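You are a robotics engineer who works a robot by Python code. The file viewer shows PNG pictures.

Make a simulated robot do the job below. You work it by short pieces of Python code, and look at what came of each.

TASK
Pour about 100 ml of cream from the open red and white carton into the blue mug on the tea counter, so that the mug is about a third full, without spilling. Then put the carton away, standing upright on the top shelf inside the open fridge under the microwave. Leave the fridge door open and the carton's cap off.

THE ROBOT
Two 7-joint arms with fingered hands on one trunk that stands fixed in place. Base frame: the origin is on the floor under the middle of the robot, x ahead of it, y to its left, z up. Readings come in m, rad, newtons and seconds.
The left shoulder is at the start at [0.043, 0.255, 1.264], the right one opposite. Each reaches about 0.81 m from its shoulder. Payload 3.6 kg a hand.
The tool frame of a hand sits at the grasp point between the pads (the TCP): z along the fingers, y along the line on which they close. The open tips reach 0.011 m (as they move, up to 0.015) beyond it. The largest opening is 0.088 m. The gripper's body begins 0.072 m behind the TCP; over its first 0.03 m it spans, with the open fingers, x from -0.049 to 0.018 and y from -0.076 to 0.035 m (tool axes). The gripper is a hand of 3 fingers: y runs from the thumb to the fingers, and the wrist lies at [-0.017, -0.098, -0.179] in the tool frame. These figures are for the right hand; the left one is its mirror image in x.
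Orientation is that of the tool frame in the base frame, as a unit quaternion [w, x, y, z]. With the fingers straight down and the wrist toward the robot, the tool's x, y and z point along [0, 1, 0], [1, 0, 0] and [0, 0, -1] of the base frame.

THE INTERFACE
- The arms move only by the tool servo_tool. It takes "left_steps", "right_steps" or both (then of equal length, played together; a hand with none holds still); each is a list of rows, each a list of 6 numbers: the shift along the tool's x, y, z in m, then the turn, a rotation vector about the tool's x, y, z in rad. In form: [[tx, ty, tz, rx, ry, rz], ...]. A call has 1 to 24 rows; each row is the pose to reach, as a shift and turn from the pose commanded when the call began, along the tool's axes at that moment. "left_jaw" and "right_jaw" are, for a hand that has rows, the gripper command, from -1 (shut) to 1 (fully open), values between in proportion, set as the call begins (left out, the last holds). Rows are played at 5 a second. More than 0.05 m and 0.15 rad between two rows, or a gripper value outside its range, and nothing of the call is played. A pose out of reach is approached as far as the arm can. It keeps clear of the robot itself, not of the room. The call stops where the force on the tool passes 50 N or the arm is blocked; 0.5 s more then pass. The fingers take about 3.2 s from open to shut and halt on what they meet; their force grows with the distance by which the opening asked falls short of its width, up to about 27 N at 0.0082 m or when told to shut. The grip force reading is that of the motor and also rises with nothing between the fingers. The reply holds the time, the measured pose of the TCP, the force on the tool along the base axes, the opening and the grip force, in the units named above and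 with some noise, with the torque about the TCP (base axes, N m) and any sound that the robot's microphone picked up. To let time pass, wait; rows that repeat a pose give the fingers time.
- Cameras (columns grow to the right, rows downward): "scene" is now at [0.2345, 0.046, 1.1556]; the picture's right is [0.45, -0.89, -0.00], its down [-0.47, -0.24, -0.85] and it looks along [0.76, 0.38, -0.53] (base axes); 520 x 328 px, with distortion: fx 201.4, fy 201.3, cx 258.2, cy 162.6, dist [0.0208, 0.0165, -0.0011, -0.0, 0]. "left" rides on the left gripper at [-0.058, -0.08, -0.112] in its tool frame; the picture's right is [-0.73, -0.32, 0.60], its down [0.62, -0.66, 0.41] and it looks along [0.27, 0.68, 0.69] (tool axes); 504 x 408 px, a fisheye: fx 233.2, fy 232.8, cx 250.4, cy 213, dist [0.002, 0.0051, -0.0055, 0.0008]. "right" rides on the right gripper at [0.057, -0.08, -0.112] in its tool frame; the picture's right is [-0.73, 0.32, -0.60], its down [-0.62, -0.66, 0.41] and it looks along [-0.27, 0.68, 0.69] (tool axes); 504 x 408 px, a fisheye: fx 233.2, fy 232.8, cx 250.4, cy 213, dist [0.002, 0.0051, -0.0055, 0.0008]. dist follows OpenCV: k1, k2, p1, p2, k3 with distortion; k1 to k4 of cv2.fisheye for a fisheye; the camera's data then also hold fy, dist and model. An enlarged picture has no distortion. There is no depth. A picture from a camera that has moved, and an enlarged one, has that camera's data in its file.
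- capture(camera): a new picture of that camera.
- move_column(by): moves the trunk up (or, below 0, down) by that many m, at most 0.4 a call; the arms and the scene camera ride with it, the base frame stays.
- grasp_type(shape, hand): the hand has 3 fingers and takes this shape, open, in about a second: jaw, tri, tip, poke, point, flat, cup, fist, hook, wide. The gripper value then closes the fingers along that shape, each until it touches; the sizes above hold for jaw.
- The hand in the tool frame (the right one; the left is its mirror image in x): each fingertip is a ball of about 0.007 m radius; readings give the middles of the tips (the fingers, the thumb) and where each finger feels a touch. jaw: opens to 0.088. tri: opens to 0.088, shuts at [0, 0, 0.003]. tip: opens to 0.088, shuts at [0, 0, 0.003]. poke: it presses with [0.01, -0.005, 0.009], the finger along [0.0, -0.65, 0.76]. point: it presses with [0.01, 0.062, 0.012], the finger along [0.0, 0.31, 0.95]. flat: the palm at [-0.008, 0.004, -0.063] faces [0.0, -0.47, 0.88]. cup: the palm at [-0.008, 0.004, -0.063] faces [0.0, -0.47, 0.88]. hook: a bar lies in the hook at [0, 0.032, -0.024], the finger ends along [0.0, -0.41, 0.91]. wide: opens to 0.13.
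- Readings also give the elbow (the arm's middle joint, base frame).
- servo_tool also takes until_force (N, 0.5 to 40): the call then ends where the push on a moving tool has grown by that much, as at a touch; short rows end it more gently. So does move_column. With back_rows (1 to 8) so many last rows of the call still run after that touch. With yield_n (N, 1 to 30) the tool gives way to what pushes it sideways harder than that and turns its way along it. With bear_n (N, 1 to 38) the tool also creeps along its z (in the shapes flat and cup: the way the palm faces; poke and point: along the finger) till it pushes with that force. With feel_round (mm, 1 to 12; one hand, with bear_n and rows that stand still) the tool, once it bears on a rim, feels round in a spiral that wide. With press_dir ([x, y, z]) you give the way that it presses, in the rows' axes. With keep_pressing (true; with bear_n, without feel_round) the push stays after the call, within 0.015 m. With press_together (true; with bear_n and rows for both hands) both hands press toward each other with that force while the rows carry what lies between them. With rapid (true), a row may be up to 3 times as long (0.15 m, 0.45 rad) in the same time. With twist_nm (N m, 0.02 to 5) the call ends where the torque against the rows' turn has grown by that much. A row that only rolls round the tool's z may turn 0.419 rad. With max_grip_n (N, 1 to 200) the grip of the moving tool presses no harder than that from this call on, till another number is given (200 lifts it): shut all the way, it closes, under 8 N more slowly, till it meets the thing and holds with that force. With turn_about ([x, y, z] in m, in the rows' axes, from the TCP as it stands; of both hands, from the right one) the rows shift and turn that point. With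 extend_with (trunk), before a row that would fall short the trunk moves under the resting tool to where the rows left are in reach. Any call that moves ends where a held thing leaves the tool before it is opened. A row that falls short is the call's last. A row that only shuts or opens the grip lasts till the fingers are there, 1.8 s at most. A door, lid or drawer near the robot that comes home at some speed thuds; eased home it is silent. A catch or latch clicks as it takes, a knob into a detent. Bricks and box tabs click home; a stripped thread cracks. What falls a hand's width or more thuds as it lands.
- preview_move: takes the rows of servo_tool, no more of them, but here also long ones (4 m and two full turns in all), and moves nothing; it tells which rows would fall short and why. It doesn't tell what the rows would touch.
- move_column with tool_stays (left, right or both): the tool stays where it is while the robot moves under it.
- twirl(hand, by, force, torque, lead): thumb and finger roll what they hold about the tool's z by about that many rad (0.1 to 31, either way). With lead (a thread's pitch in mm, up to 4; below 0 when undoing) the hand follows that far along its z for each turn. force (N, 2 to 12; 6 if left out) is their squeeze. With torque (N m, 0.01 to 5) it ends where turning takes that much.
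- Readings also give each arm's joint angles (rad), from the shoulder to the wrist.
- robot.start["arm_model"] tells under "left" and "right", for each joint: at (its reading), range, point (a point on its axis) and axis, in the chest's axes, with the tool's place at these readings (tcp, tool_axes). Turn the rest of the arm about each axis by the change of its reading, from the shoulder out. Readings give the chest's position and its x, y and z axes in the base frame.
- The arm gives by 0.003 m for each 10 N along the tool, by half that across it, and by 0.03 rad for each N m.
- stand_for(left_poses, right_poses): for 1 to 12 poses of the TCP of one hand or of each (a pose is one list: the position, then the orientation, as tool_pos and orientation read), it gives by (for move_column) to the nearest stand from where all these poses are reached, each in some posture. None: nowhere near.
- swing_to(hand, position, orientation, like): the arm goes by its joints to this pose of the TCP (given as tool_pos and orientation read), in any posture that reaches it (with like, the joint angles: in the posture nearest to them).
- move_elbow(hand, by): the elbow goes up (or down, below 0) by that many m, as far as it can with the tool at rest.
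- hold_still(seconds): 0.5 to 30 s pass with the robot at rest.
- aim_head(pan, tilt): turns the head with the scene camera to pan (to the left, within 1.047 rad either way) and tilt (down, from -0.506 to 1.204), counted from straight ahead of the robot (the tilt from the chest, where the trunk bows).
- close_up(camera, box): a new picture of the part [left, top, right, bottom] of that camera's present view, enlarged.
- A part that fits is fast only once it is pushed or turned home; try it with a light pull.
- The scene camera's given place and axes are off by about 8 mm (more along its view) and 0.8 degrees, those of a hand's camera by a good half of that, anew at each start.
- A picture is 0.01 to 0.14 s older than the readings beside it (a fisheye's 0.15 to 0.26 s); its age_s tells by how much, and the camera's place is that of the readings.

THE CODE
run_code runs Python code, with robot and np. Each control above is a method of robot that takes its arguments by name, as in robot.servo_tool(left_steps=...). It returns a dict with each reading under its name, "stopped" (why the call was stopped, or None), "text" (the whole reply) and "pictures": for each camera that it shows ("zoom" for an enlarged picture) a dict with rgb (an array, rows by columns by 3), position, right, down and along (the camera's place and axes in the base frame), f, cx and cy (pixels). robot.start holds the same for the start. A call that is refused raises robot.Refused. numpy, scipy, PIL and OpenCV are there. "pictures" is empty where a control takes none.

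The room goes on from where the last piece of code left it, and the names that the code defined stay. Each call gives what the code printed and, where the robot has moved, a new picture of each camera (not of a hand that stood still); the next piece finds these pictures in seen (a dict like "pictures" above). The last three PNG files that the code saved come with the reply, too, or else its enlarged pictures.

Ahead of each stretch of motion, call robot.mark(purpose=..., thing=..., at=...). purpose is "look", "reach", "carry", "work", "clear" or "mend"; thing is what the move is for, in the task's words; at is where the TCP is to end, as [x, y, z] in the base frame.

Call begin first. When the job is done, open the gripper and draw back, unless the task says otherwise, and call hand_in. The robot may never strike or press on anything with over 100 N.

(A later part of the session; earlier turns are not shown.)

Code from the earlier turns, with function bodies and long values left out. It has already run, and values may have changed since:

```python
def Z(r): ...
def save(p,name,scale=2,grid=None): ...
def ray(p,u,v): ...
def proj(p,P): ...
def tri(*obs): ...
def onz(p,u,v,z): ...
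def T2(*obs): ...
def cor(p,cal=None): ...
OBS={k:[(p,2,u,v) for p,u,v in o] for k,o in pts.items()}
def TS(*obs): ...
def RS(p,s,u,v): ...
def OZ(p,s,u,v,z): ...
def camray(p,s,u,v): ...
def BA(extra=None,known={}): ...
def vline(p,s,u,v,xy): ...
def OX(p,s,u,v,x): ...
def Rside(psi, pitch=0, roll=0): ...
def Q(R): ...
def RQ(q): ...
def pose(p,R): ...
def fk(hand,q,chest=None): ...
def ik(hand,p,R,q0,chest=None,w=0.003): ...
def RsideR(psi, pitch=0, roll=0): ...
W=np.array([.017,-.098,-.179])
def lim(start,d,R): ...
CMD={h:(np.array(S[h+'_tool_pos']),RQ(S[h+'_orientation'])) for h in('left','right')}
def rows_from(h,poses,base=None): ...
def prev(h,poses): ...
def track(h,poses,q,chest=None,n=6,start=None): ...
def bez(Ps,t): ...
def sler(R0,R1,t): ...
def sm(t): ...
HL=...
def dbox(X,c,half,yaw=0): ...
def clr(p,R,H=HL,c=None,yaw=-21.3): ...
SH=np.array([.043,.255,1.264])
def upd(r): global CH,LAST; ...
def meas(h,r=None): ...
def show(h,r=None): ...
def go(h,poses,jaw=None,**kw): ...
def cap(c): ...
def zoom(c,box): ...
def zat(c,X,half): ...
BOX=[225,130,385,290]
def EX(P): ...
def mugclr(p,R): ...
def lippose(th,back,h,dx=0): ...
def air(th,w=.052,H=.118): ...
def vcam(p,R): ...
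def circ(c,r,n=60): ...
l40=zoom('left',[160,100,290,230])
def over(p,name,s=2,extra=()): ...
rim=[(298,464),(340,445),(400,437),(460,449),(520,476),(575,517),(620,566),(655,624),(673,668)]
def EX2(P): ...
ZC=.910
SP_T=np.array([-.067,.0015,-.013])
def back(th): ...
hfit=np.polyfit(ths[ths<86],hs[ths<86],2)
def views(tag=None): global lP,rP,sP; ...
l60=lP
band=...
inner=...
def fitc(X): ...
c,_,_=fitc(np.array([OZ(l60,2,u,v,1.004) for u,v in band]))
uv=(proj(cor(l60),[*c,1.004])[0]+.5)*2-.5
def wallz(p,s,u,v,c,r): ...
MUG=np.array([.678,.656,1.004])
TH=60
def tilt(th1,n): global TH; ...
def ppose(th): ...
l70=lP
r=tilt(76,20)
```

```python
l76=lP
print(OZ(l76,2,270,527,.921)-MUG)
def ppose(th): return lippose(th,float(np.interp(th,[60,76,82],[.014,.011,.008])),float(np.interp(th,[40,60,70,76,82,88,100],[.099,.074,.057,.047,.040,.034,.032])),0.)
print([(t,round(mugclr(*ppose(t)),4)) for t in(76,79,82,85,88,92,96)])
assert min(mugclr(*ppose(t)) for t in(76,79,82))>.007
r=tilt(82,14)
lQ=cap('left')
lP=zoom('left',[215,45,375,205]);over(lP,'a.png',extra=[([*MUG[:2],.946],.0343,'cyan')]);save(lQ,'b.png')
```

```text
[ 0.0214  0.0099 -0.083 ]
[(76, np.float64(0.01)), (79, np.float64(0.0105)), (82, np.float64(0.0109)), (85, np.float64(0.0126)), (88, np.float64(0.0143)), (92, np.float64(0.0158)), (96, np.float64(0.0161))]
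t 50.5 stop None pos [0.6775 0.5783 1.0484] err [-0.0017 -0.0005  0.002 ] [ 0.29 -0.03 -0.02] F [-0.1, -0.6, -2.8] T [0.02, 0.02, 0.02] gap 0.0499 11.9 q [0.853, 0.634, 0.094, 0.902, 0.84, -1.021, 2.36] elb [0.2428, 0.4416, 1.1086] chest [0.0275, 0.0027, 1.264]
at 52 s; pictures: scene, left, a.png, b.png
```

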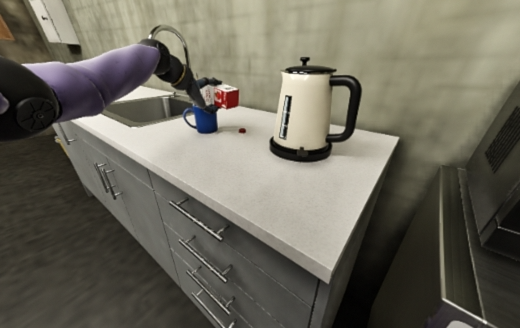

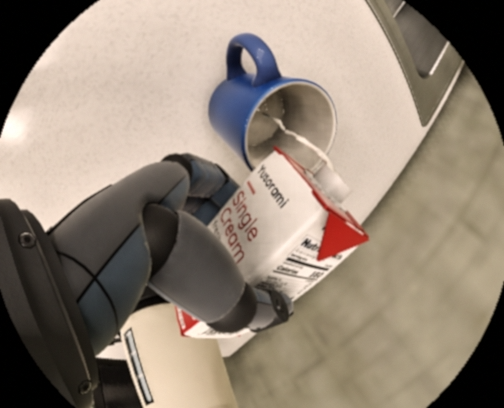

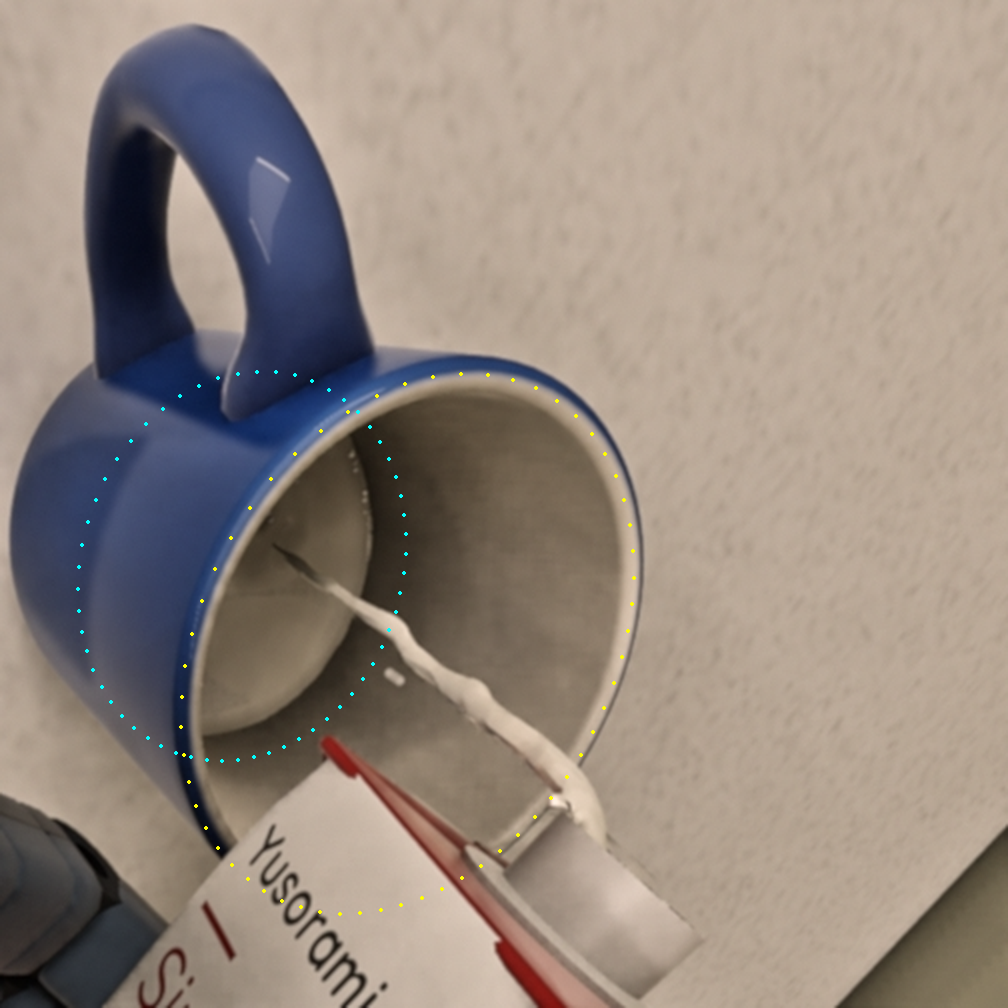

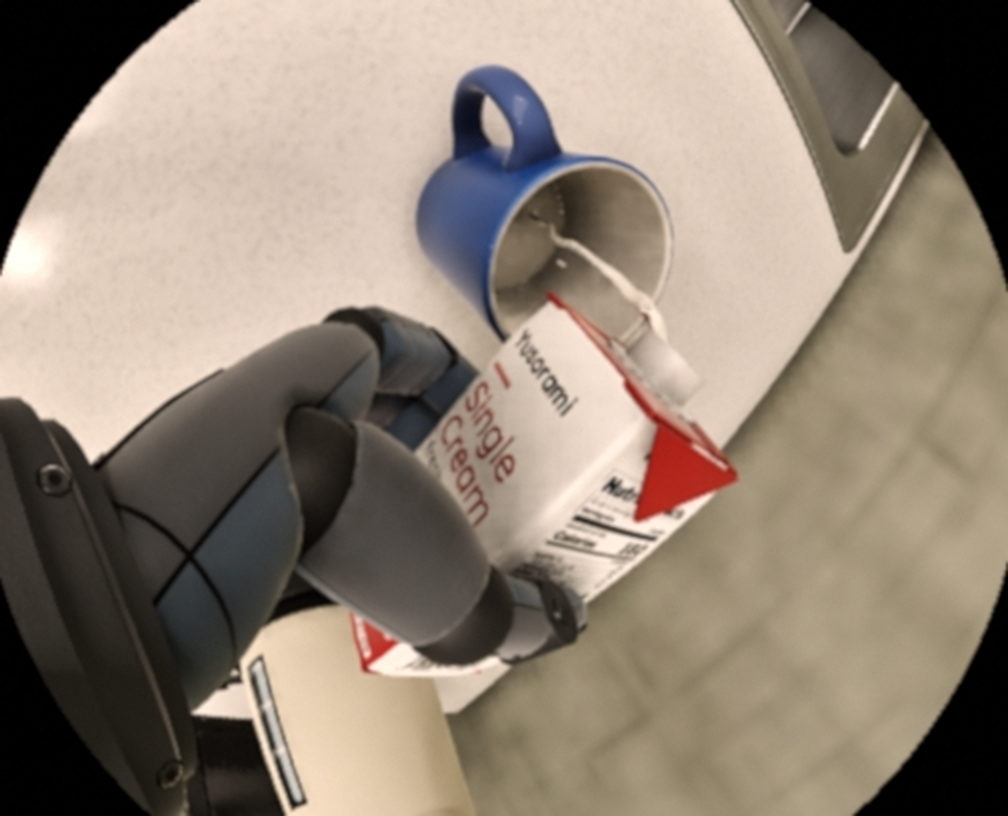

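```python
l82=lP
rz=robot.close_up(camera='left',box=[235,70,345,180]);lP=Z(rz);lP['cam']='left'
def rin(z): return np.interp(z,[.918,1.004],[.0335,.0358])
def vol(z): return np.pi*((rin(z)+.0335)/2)**2*(z-.918)*1e6
def level(p,pts,s=2):
    zz=[wallz(p,s,u,v,MUG[:2],.034) for u,v in pts];zz=[wallz(p,s,u,v,MUG[:2],rin(z)) for (u,v),z in zip(pts,zz)];return np.round(zz,4),round(vol(np.mean(zz)))
print(level(l82,[(355,440),(372,530),(355,615),(310,685),(240,728)]),level(l70,[(295,405),(327,480),(331,550),(312,620),(262,683)]))
over(lP,'a.png',extra=[([*MUG[:2],.946],.0343,'cyan')])
```

```text
(array([0.9364, 0.9338, 0.9331, 0.9328, 0.9319]), 56) (array([0.9167, 0.916 , 0.9158, 0.9159, 0.9157]), -7)
at 55 s; pictures: a.png
```

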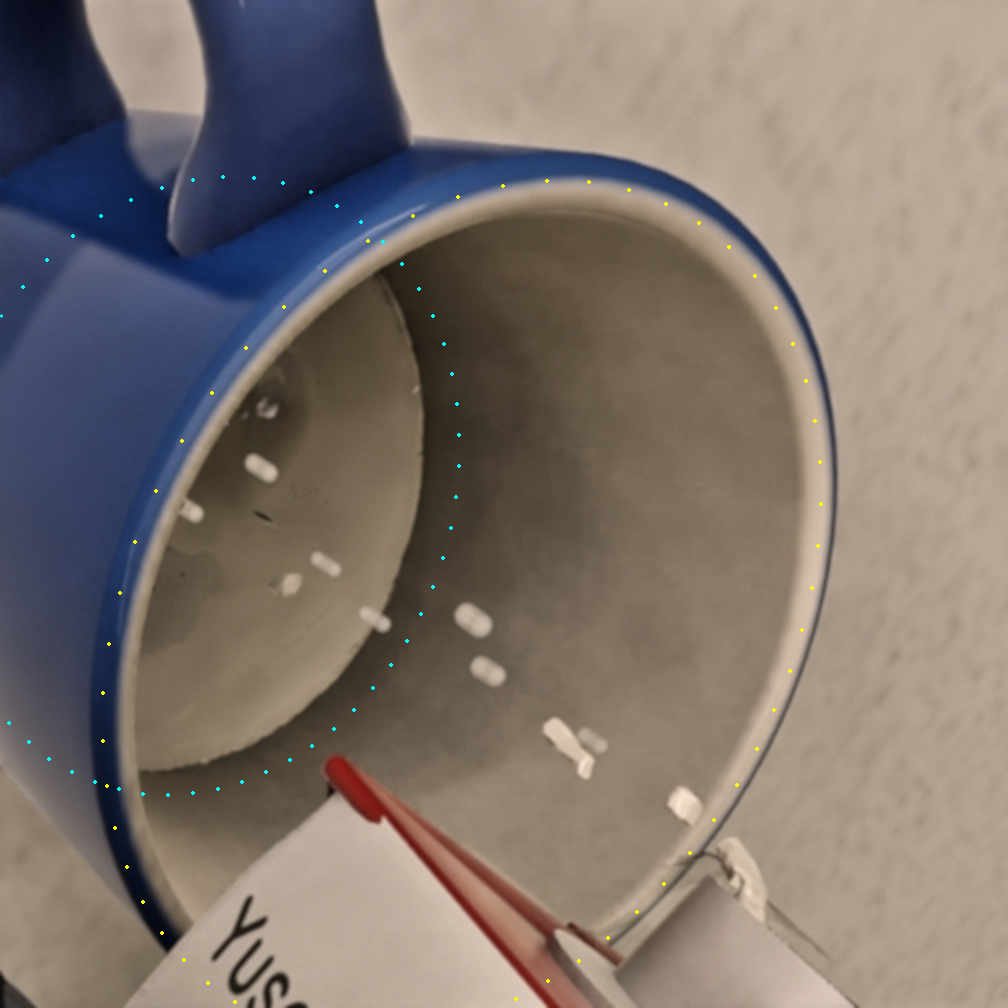

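```python
l82b=lP
r=tilt(85.3,6)
r=upd(robot.hold_still(seconds=3));print(r['left_mean force'],r['time_s'])
lP=zoom('left',[235,70,345,180])
print(level(l82b,[(395,290),(418,380),(422,470),(400,570),(350,660),(270,740),(190,768)]))
over(lP,'a.png',extra=[([*MUG[:2],.946],.0343,'cyan')])
```

```text
t 60.2 stop None pos [0.6774 0.5801 1.0501] err [-0.0018  0.0011  0.003 ] [ 0.07 -0.   -0.27] F [0.3, 0.4, -2.8] T [0.0, 0.01, 0.04] gap 0.0499 12.0 q [0.876, 0.632, 0.113, 0.86, 0.874, -1.044, 2.349] elb [0.2431, 0.4401, 1.116] chest [0.0275, 0.0027, 1.264]
[0.15, 0.12, -2.3] 63.5
(array([0.94  , 0.9379, 0.9379, 0.9382, 0.9381, 0.9395, 0.9385]), 74)
at 64 s; pictures: scene, left, a.png
```

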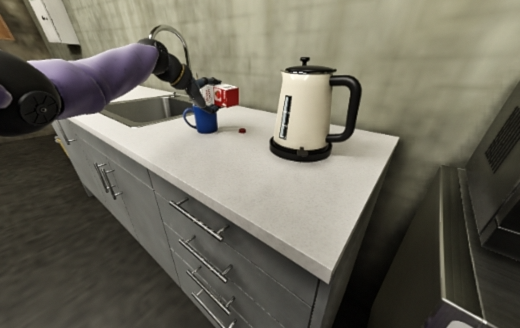

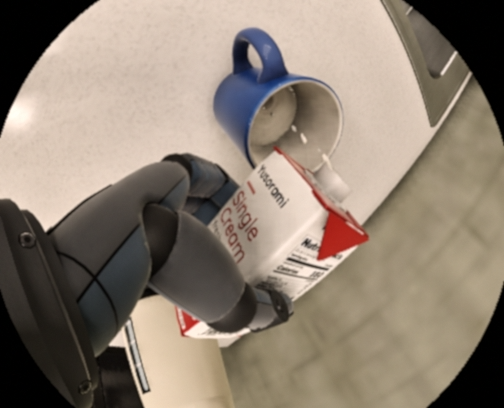

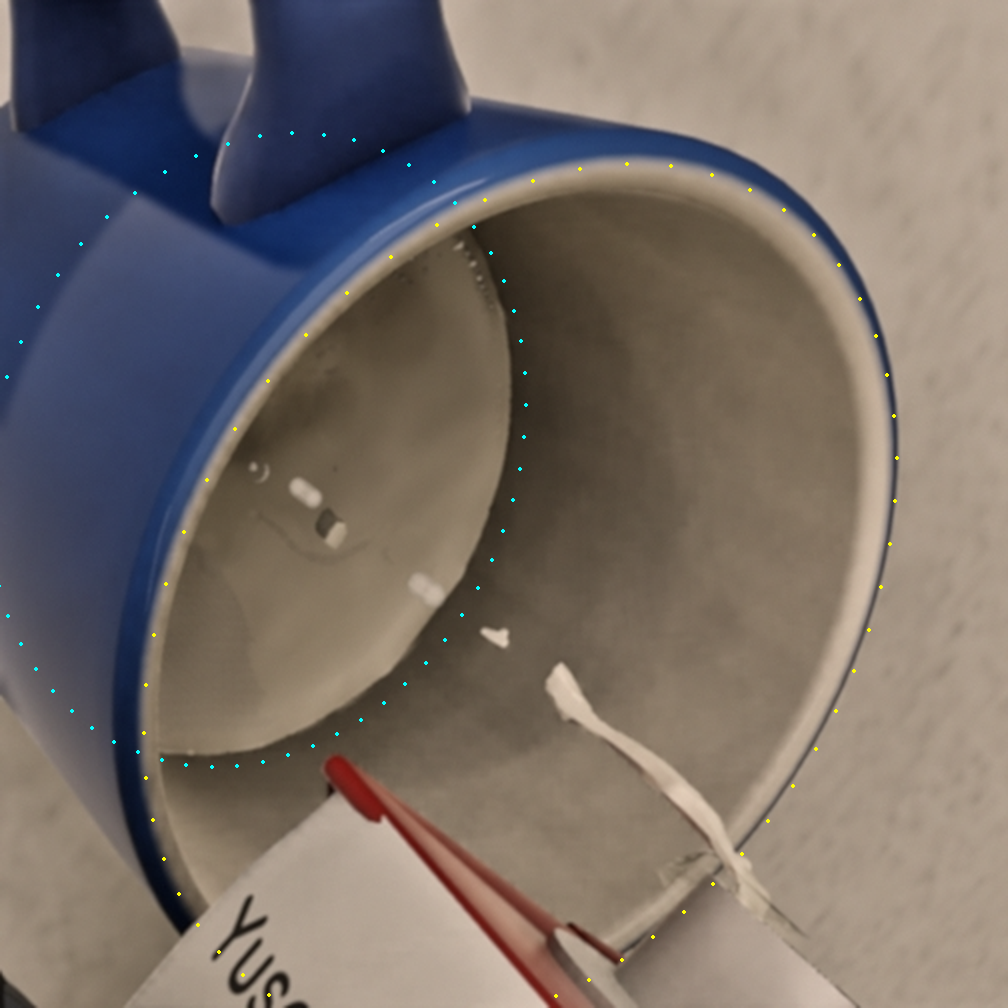

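```python
l85=lP
r=upd(robot.hold_still(seconds=2));print(r['left_mean force'],r['time_s'])
lP=zoom('left',[235,70,345,180])
print(level(l85,[(490,270),(510,370),(503,470),(465,570),(390,672),(300,732),(220,753)]))
over(lP,'a.png',extra=[([*MUG[:2],.946],.0343,'cyan')])
```

```text
[-0.38, -0.18, -2.05] 69.9
(array([0.9439, 0.9429, 0.9427, 0.942 , 0.942 , 0.9418, 0.9421]), 88)
at 71 s; pictures: scene, a.png
```

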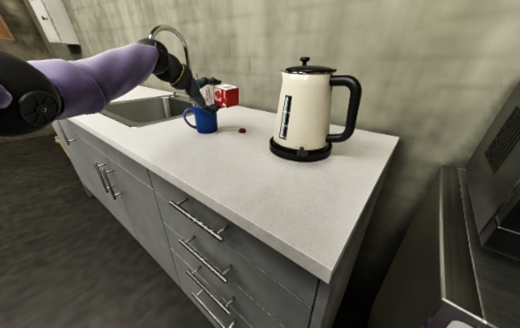

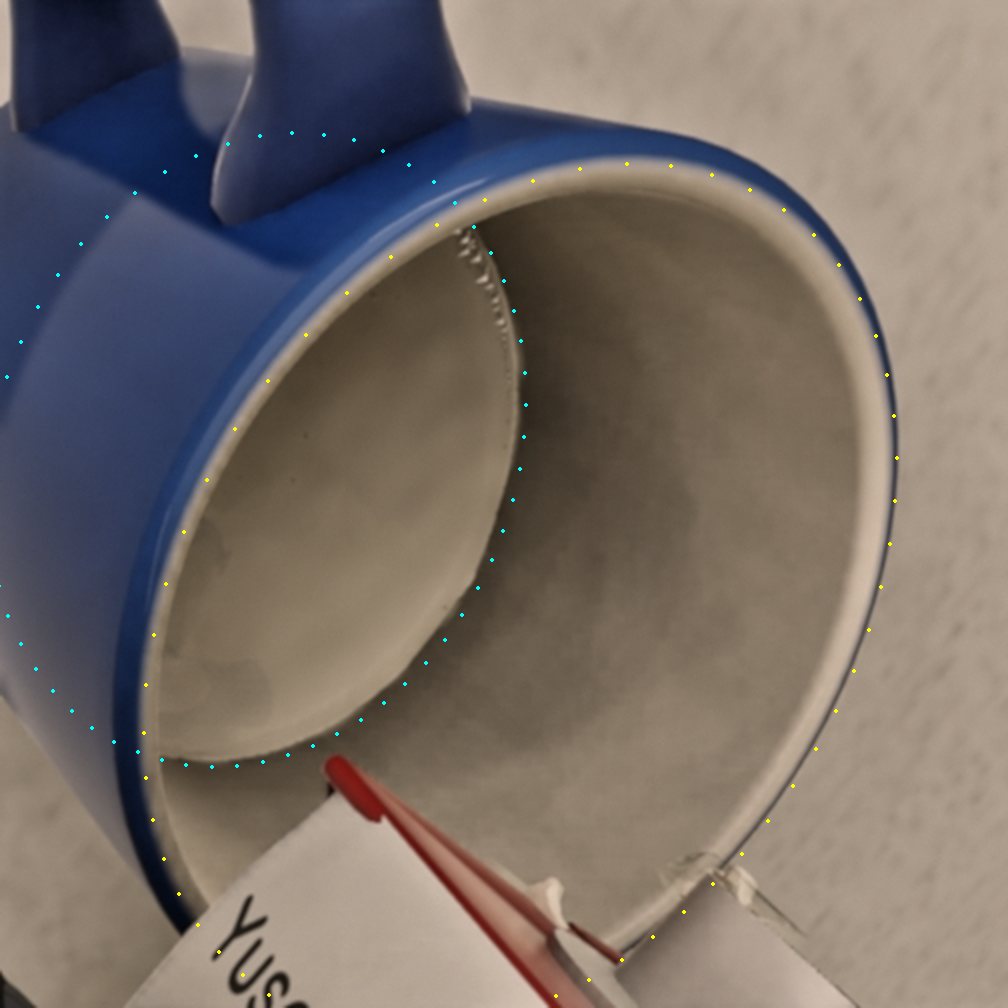

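```python
print(level(lP,[(500,280),(520,380),(510,470),(472,582),(405,672),(310,740),(220,761)]))
PL=np.array([.512,.195,.9737]);PSL=-17
Rpl=Rside(PSL,10)
back1=[]
for th in (84,81,76,70,63.5,57,50.5,44):
    p,R=ppose(th);back1.append((p+np.array([0,-.003,.008])*sm((85.3-th)/25),R))
pb=back1[-1][0];back2=[]
N=28
for t in np.linspace(0,1,N+1)[1:]:
    s=sm(t)
    back2.append((bez([pb,[.62,.46,1.06],[PL[0],PL[1]+.02,1.06],PL+[0,0,.008]],s),Rside(PSL*sm((t-.2)/.7),10,44*(1-min(1,t*N/12))**1.8)))
allp=back1+back2
print([round(float(mugclr(*x)),3) for x in allp[:18]])
print(min(np.linalg.norm(p[:2]-[.745,.322]) for p,R in allp))
print(prev('left',allp[1::2]))
# right hand
PSR=PSL+90;RR=RsideR(PSR,20);GR=np.array([PL[0],PL[1],ZC+.072]);PGR=GR-.06*RR[:,2]+[0,0,.01]
pr0,Rr0=CMD['right'];WR=np.array([-.017,-.098,-.179]);SHR=np.array([.043,-.255,1.264])
rp=[(bez([pr0,[.46,.06,1.2],[.48,.10,1.08],PGR],t),sler(Rr0,RR,t)) for t in np.linspace(0,1,13)[1:]]
seq=rp+[(GR,RR),(GR+[0,-.02,.04],RR),(np.array([.48,0,1.0]),RsideR(55,20)),(np.array([.45,-.15,.93]),RsideR(35,20)),(np.array([.45,-.22,.93]),RsideR(25,20))]
print([round(float(np.linalg.norm(p+R@WR-SHR)),2) for p,R in seq]);print(prev('right',seq))
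```

```text
(array([0.9453, 0.9449, 0.9441, 0.9444, 0.9442, 0.9445, 0.9444]), 96)
[0.012, 0.011, 0.011, 0.013, 0.017, 0.021, 0.02, 0.019, 0.022, 0.025, 0.031, 0.038, 0.047, 0.059, 0.075, 0.093, 0.115, 0.138]
0.1690692007988177
every row is in reach
left fingertips at the last pose, as now bent (base frame): [[0.526, 0.226, 0.992], [0.523, 0.227, 0.973], [0.504, 0.163, 0.983]]
[0.42, 0.41, 0.4, 0.39, 0.39, 0.38, 0.39, 0.39, 0.4, 0.42, 0.43, 0.45, 0.51, 0.48, 0.38, 0.37, 0.36]
every row is in reach
right fingertips at the last pose, as now bent (base frame): [[0.477, -0.264, 0.94], [0.471, -0.267, 0.921], [0.429, -0.174, 0.931]]
at 75 s; pictures: scene
```

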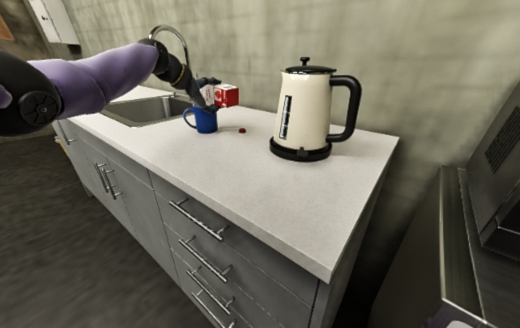

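```python
N=24;back2=[]
for t in np.linspace(0,1,N+1)[1:]:
    s=sm(t)
    back2.append((bez([pb,[.61,.46,1.06],[PL[0],PL[1]+.02,1.06],PL+[0,0,.006]],s),Rside(PSL*sm((t-.2)/.7),10,44*(1-min(1,t*N/11))**1.5)))
print([round(float(mugclr(*x)),3) for x in back2[:8]])
r=go('left',back1)
assert not r['stopped']
robot.mark(purpose='carry',thing='red and white carton',at=[float(x) for x in PL])
r=go('left',back2)
r=upd(robot.hold_still(seconds=3));print(r['left_mean force'])
lB=zoom('left',BOX);sB=zat('scene',PL,55);sM5=zat('scene',np.array([.68,.58,.94]),65)
save(lB,'a.png');save(sB,'b.png');save(sM5,'c.png')
```

```text
[0.022, 0.026, 0.033, 0.043, 0.057, 0.075, 0.098, 0.124]
t 80.7 stop None pos [0.678  0.5829 1.0661] err [-0.0012 -0.0001  0.0009] [-0.03 -0.01  0.02] F [-0.1, 0.2, -1.5] T [0.03, -0.01, 0.01] gap 0.0499 11.8 q [0.74, 0.677, -0.093, 1.147, 0.368, -0.845, 2.428] elb [0.2203, 0.4465, 1.091] chest [0.0275, 0.0026, 1.2634]
t 86.5 stop None pos [0.5107 0.1944 0.9813] err [-0.0013 -0.0006  0.0016] [-0.06  0.1   0.26] F [1.3, -0.6, -2.9] T [0.03, -0.03, -0.03] gap 0.0501 11.9 q [0.115, 0.298, -0.627, 1.93, -1.021, -1.11, 2.716] elb [0.0831, 0.3312, 0.9632] chest [0.0272, 0.0001, 1.2644]
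[0.07, 0.01, -1.95]
at 90 s; pictures: scene, left, a.png, b.png, c.png
```

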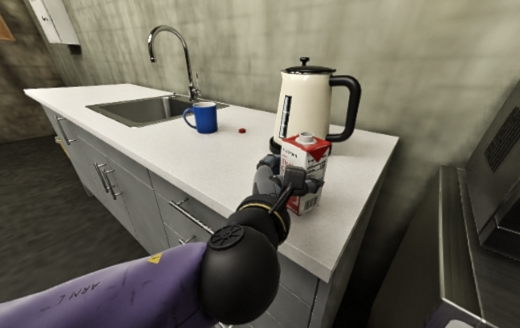

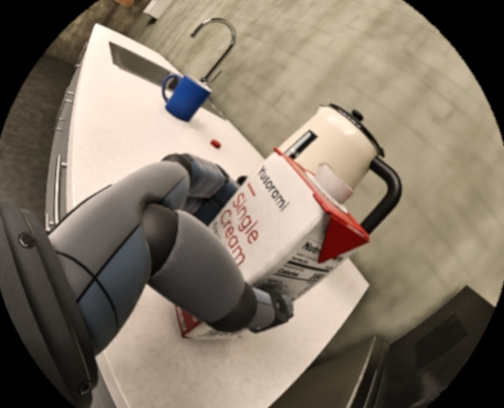

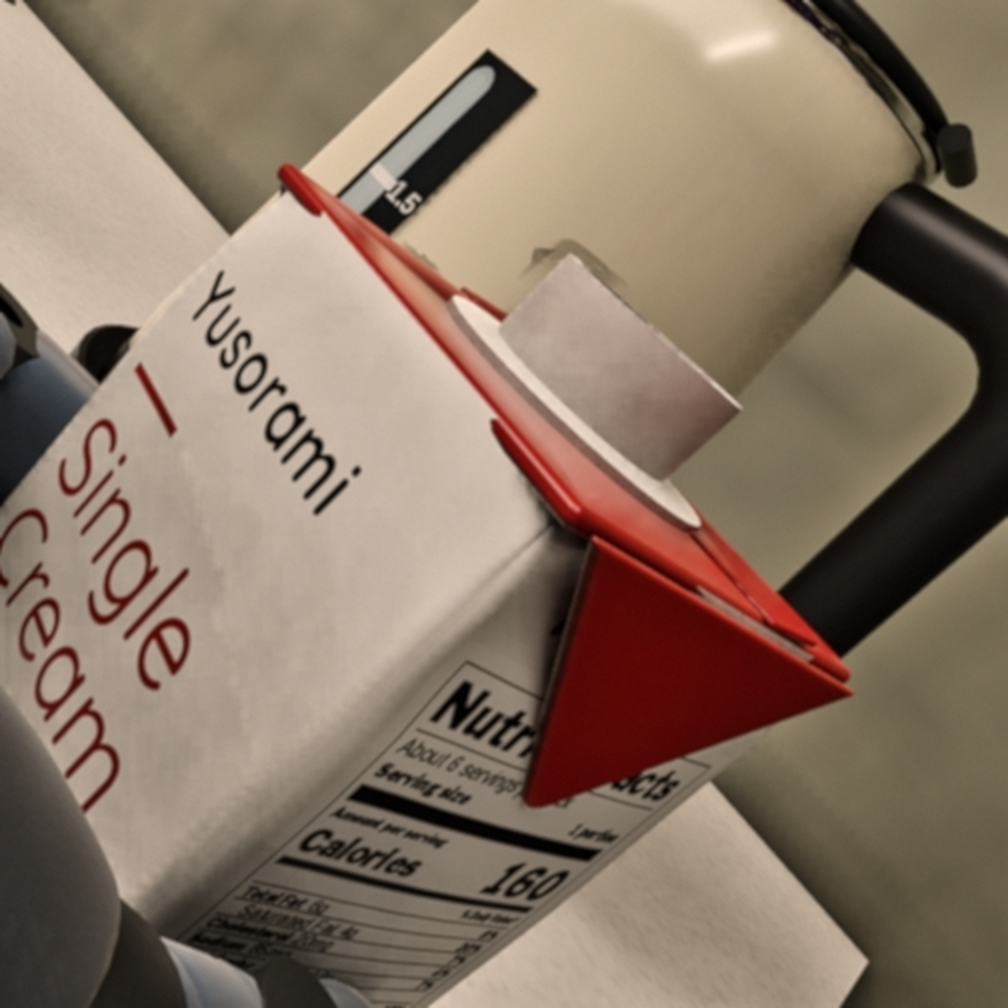

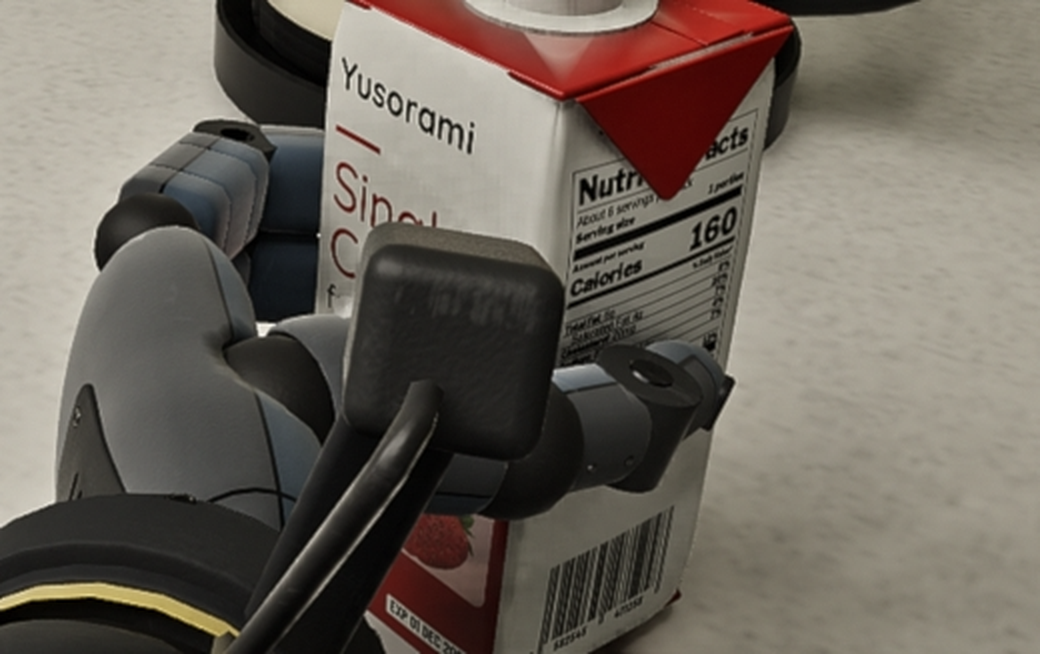

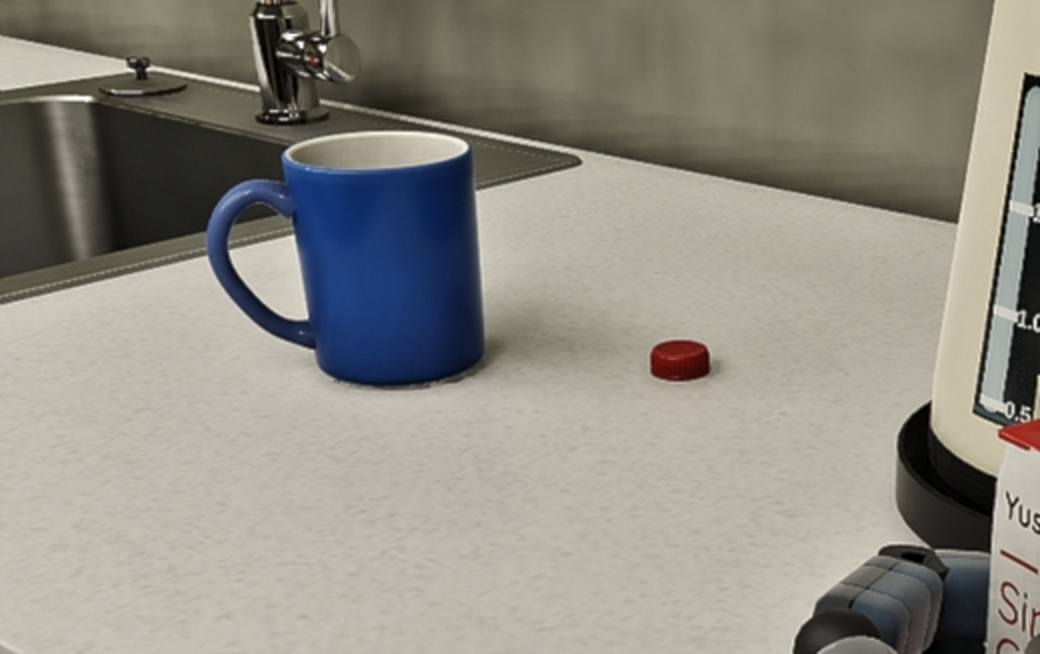

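```python
p=CMD['left'][0]
r=go('left',[(p-[0,0,d],Rpl) for d in(.003,.0055,.007,.0085,.010)],until_force=2.5)
pL,RL=meas('left');CC=pL+RL@SP_T;print('spout',CC)
```

```text
t 90.8 stop None pos [0.511  0.1949 0.9709] err [-0.001  -0.0001  0.0012] [ 0.09 -0.01  0.26] F [0.9, 0.5, 0.0] T [0.09, -0.03, 0.03] gap 0.0501 12.0 q [0.11, 0.295, -0.627, 1.902, -1.044, -1.094, 2.747] elb [0.0853, 0.3271, 0.965] chest [0.0271, 0.0001, 1.2644]
spout [0.5103 0.1966 1.0391]
at 91 s; pictures: scene, left
```

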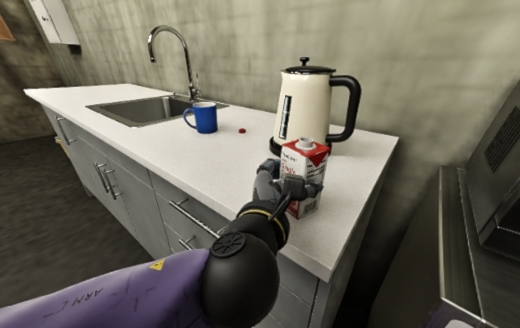

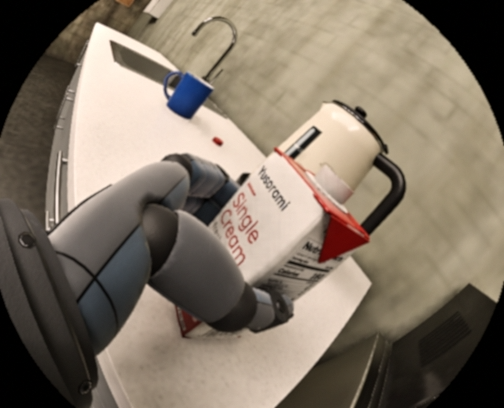

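```python
HR=HL*[-1,1,1,1]
pl0=CMD['left'][0];zl=Rpl[:,2];REST=np.array([.33,.55,1.01]);Rrest=Rside(10,15)
pl1=pl0-.055*zl+[0,0,.008]
LP=[(pl0+(pl1-pl0)*s,Rpl) for s in(.12,.38,.7,1)]
for t in np.linspace(0,1,15)[1:]:
    s=t*.6+.4*sm(t) if t<.5 else None
    s=np.interp(t,[0,.2,.4,.6,.8,.9,1],[0,.17,.40,.66,.88,.96,1])
    LP.append((bez([pl1,pl1-.05*zl+[0,.02,0],[.39,.40,1.0],REST],s),sler(Rpl,Rrest,sm(s))))
GR=np.array([CC[0],CC[1],ZC+.070])+.002*np.array([np.cos(np.radians(PSR)),np.sin(np.radians(PSR)),0]);PGR=GR-.06*RR[:,2]+[0,0,.008]
RP=[(pr0,Rr0)]*4
for t in np.linspace(0,1,19)[1:]:
    s=.5*t+.5*sm(t);RP.append((bez([pr0,[.46,.06,1.2],[.48,.09,1.06],PGR],s),sler(Rr0,RR,s)))
LP+= [LP[-1]]*(len(RP)-len(LP))
for (a,Ra),(b,Rb) in zip(LP,RP):
    XL=HL[:,:3]@Ra.T+a;XR=HR[:,:3]@Rb.T+b
    d=(np.linalg.norm(XL[:,None]-XR[None],axis=2)-HL[:,3][:,None]-HR[:,3][None]).min()
    print(a,round(np.linalg.norm(a+Ra@W-SH),3),round(clr(a,Ra,HL,CC,PSL),3),'|',b,round(clr(b,Rb,HR,CC,PSL),3),'|',round(d,3))
print(robot.preview_move(left_steps=rows_from('left',LP+[LP[-1]]),right_steps=rows_from('right',RP+[(GR,RR)]))['text'])
```

```text
[0.5058 0.1969 0.9718] 0.395 -0.002 | [0.4131 0.0198 1.2999] 0.285 | 0.244
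[0.4923 0.201  0.9764] 0.382 0.012 | [0.4131 0.0198 1.2999] 0.285 | 0.241
[0.4757 0.2061 0.982 ] 0.366 0.013 | [0.4131 0.0198 1.2999] 0.285 | 0.239
[0.4602 0.2108 0.9873] 0.351 0.02 | [0.4131 0.0198 1.2999] 0.285 | 0.237
[0.4519 0.2184 0.9888] 0.343 0.03 | [0.4176 0.0237 1.2901] 0.275 | 0.23
[0.444  0.2285 0.9902] 0.336 0.036 | [0.4229 0.0284 1.2775] 0.262 | 0.222
[0.436  0.2418 0.9917] 0.328 0.044 | [0.4289 0.0339 1.2623] 0.246 | 0.213
[0.4263 0.2622 0.9935] 0.319 0.057 | [0.4353 0.0401 1.2447] 0.228 | 0.207
[0.4169 0.286  0.9951] 0.311 0.071 | [0.4418 0.0467 1.2251] 0.209 | 0.203
[0.4071 0.3145 0.9969] 0.303 0.085 | [0.4483 0.0538 1.2039] 0.188 | 0.204
[0.3965 0.3483 0.9987] 0.296 0.107 | [0.4545 0.0612 1.1816] 0.166 | 0.212
[0.3854 0.385  1.0007] 0.292 0.136 | [0.4604 0.0688 1.1588] 0.143 | 0.227
[0.3748 0.4201 1.0025] 0.29 0.168 | [0.4659 0.0768 1.1361] 0.122 | 0.244
[0.3641 0.4541 1.0043] 0.291 0.2 | [0.471 0.085 1.114] 0.101 | 0.265
[0.3525 0.489  1.0062] 0.294 0.235 | [0.4755 0.0933 1.0933] 0.082 | 0.29
[0.3428 0.5165 1.0079] 0.299 0.263 | [0.4796 0.1016 1.0742] 0.065 | 0.312
[0.3351 0.5371 1.0092] 0.304 0.285 | [0.4831 0.11   1.0573] 0.052 | 0.326
[0.33 0.55 1.01] 0.308 0.298 | [0.4863 0.1181 1.0428] 0.041 | 0.334
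[0.33 0.55 1.01] 0.308 0.298 | [0.4889 0.1259 1.0307] 0.034 | 0.329
[0.33 0.55 1.01] 0.308 0.298 | [0.4912 0.133  1.0211] 0.029 | 0.326
[0.33 0.55 1.01] 0.308 0.298 | [0.493  0.1394 1.0138] 0.025 | 0.323
[0.33 0.55 1.01] 0.308 0.298 | [0.4944 0.1446 1.0085] 0.022 | 0.32
every row is in reach
left fingertips at the last pose, as now bent (base frame): [[0.329, 0.583, 1.02], [0.324, 0.582, 1.001], [0.337, 0.517, 1.011]]
right fingertips at the last pose, as now bent (base frame): [[0.56, 0.189, 0.99], [0.558, 0.182, 0.971], [0.461, 0.214, 0.981]]
at 91 s; pictures: scene
```

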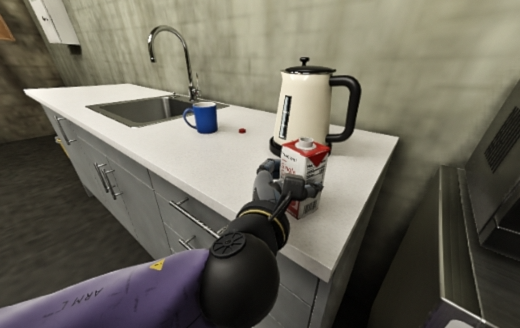

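```python
robot.mark(purpose='clear',thing='red and white carton',at=[float(x) for x in pl1])
r=go('left',[CMD['left']],jaw=.9)
r=go('left',LP[:4])
robot.mark(purpose='reach',thing='red and white carton',at=[float(x) for x in GR])
r=upd(robot.servo_tool(left_steps=rows_from('left',LP[4:]),right_steps=rows_from('right',RP[4:]),right_jaw=1))
CMD['left']=LP[-1];CMD['right']=RP[-1];show('left');show('right')
rG0=zat('right',GR+[0,0,.01],75);sG0=zat('scene',GR,75);save(rG0,'a.png');save(sG0,'b.png')
```

```text
t 92.0 stop None pos [0.5112 0.1944 0.9717] err [-0.0008 -0.0006  0.002 ] [0.1  0.08 0.25] F [-0.8, -0.9, -0.4] T [-0.01, -0.01, 0.01] gap 0.0857 0.0 q [0.11, 0.295, -0.627, 1.897, -1.044, -1.093, 2.751] elb [0.0853, 0.3271, 0.965] chest [0.027, 0.0001, 1.2644]
t 93.3 stop None pos [0.4593 0.2098 0.9892] err [-0.0009 -0.001   0.0019] [0.1  0.08 0.25] F [-0.3, 0.1, -1.4] T [-0.02, -0.02, 0.0] gap 0.0855 0.2 q [-0.023, 0.391, -0.632, 2.108, -1.047, -1.161, 2.724] elb [0.0427, 0.3566, 0.9663] chest [0.0262, 0.0009, 1.2643]
t 97.8 stop None pos [0.3298 0.5497 1.0121] err [-0.0002 -0.0003  0.0021] [0.1  0.19 0.22] F [0.1, -0.3, -0.1] T [0.03, -0.01, -0.03] gap 0.0855 0.0 q [-0.634, 0.403, 0.459, 2.285, -0.578, -0.853, 2.611] elb [-0.1182, 0.3878, 1.0321] chest [0.0263, 0.0005, 1.2634]
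t 97.8 stop None pos [0.4942 0.1444 1.0108] err [-0.0002 -0.0002  0.0023] [-0.14  0.02  0.41] F [-0.4, 1.4, 0.1] T [-0.02, -0.03, 0.06] gap 0.0874 0.2 q [0.848, 0.154, -1.353, 1.651, -0.29, -0.846, 2.517] elb [0.2687, -0.2769, 1.0454] chest [0.0263, 0.0005, 1.2634]
at 98 s; pictures: scene, right, left, a.png, b.png
```

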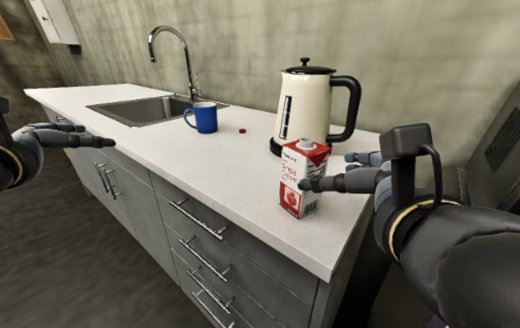

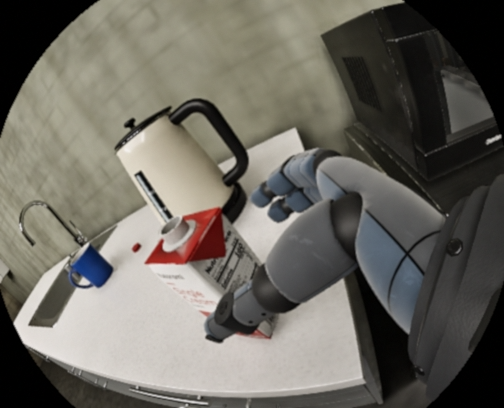

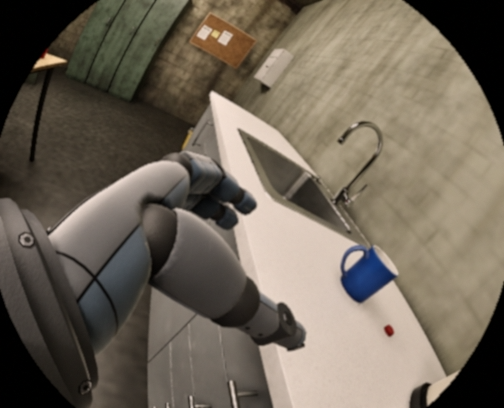

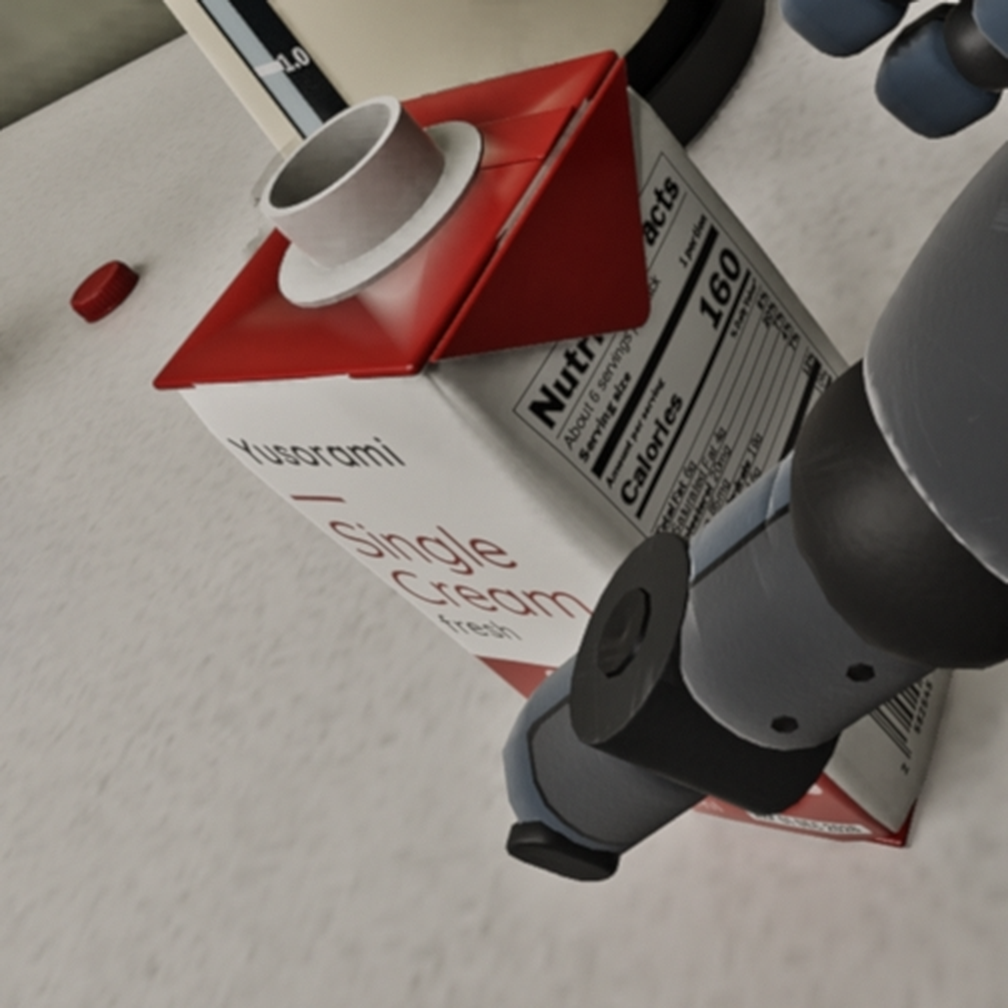

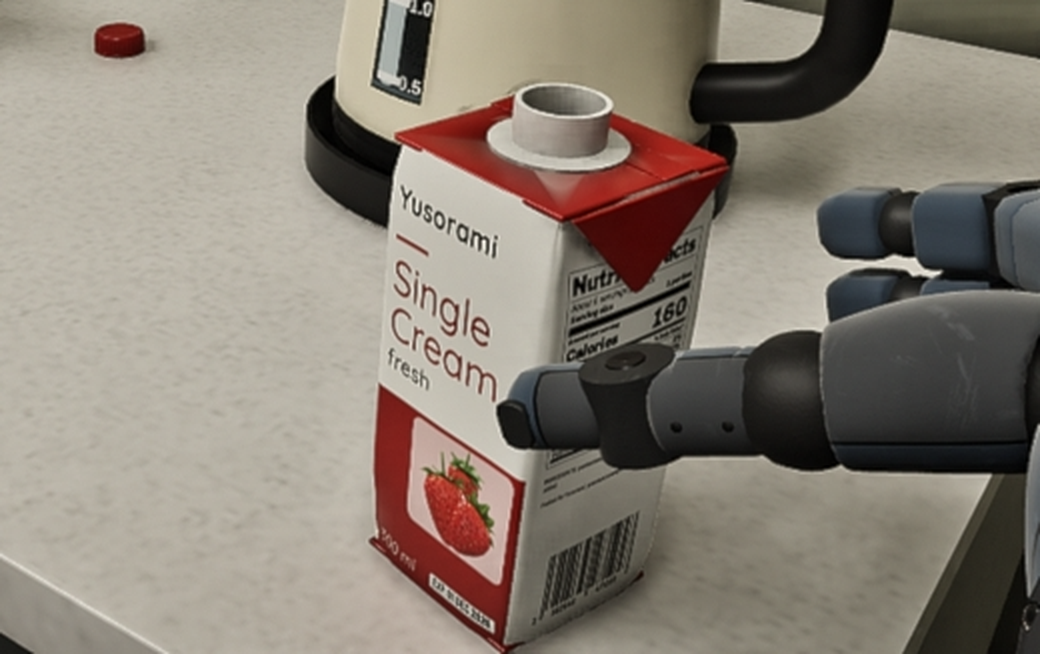

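```python
tp=np.array([OZ(sG0,2,u,v,1.0294) for u,v in((395,135),(562,220),(727,160))]);print(tp,(tp[0]+tp[2])/2,np.degrees(np.arctan2(*(tp[2]-tp[1])[1::-1])),np.degrees(np.arctan2(*(tp[0]-tp[1])[1::-1])))
tp2=np.array([OZ(rG0,2,u,v,1.0294) for u,v in((154,385),(417,373),(613,51))]);print(tp2,(tp2[0]+tp2[2])/2)
cc=(tp[0]+tp[2])/2
assert np.linalg.norm(cc[:2]-CC[:2])<.004
pa=CMD['right'][0]
ps=[(bez([pa,GR-.03*RR[:,2],GR],t),RR) for t in(.25,.55,.8,.95,1)]
r=go('right',ps,jaw=.75)
r=go('right',[(GR,RR)],jaw=-1,max_grip_n=12)
print(r.get('right_touch'),r['right_mean force'])
pGR,RGR=meas('right');BOXR=[119,130,279,290];rG=zoom('right',BOXR);save(rG,'a.png',1)
```

```text
[[0.4931 0.2284 1.0294]
 [0.4769 0.1779 1.0294]
 [0.5282 0.1627 1.0294]] [0.5106 0.1956 1.0294] -16.505571862416947 72.20034338296917
[[0.5033 0.241  1.0294]
 [0.4853 0.1851 1.0294]
 [0.5414 0.1694 1.0294]] [0.5223 0.2052 1.0294]
t 99.2 stop None pos [0.5088 0.1984 0.9812] err [-0.0021 -0.0001  0.0012] [-0.14  0.02  0.41] F [-0.6, -0.1, 0.3] T [-0.02, 0.01, -0.01] gap 0.0774 0.0 q [0.864, -0.037, -1.393, 1.349, -0.384, -0.752, 2.621] elb [0.2693, -0.2169, 1.0533] chest [0.0264, 0.0008, 1.2631]
t 101.3 stop None pos [0.509  0.1983 0.9813] err [-0.0019 -0.0002  0.0013] [-0.18  0.07  0.36] F [0.2, -0.4, -0.9] T [0.02, 0.0, -0.01] gap 0.0506 12.1 q [0.864, -0.037, -1.391, 1.349, -0.382, -0.752, 2.621] elb [0.2693, -0.2169, 1.0533] chest [0.0265, 0.0007, 1.2631]
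[[0.0106, 0.0279, 0.0039], [-0.0098, 0.0285, 0.0035], [-0.0003, -0.0275, 0.0026]] [0.55, -0.04, 0.08]
at 101 s; pictures: scene, right, a.png
```

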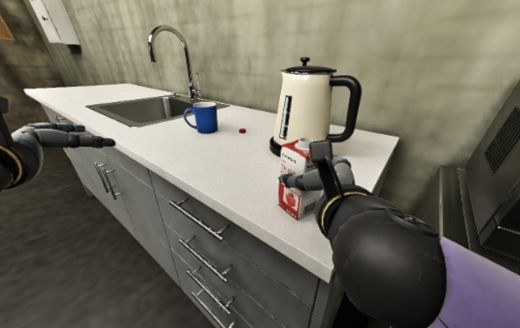

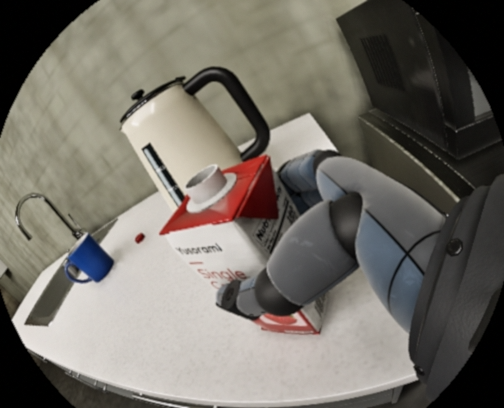

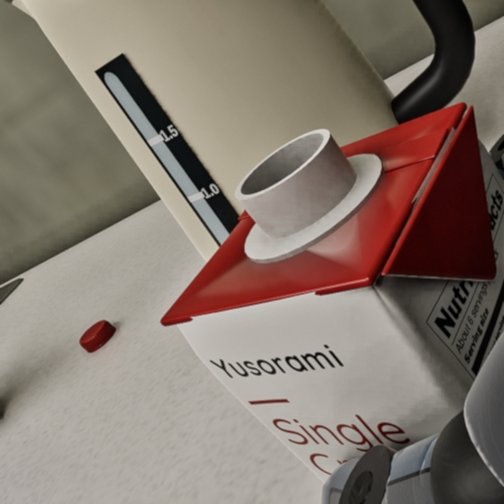

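```python
F1=np.array([.455,-.21,.935]);RF=RsideR(22,20)
ps=[]
for t in np.linspace(0,1,21)[1:]:
    s=.7*sm(t)+.3*t
    ps.append((bez([GR,GR+[0,0,.075],[.50,.08,1.04],[.455,-.13,1.02],F1],s),RsideR(PSR+(22-PSR)*sm((s-.15)/.85),20)))
for p,R in ps[::2]: print(p)
tx=prev('right',ps);print(tx);assert 'every row' in tx
robot.mark(purpose='carry',thing='red and white carton',at=[.695,-.22,.596])
r=go('right',ps)
r=upd(robot.aim_head(pan=-.6,tilt=.75))
sD=cap('scene');rD=cap('right');save(sD,'a.png',3);save(rD,'b.png',2)
```

```text
[0.5109 0.1982 0.9858]
[0.5103 0.1931 1.0023]
[0.5082 0.1752 1.0189]
[0.5032 0.1382 1.0295]
[0.4947 0.081  1.0312]
[0.4835 0.0095 1.0235]
[ 0.4718 -0.0649  1.0075]
[ 0.4623 -0.1298  0.9858]
[ 0.4569 -0.1766  0.9619]
[ 0.4551 -0.2033  0.9417]
every row is in reach
right fingertips at the last pose, as now bent (base frame): [[0.474, -0.24, 0.944], [0.468, -0.242, 0.926], [0.445, -0.18, 0.935]]
t 105.9 stop None pos [ 0.4543 -0.2123  0.9376] err [-0.0007 -0.0023  0.0026] [-0.09 -0.02  0.04] F [-0.6, -0.3, -1.6] T [0.04, -0.03, -0.04] gap 0.0506 12.0 q [0.12, 0.613, -0.857, 2.066, -0.833, -1.276, 2.793] elb [0.0776, -0.4149, 0.9988] chest [0.0245, 0.0003, 1.2645]
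at 108 s; pictures: scene, right, a.png, b.png
```

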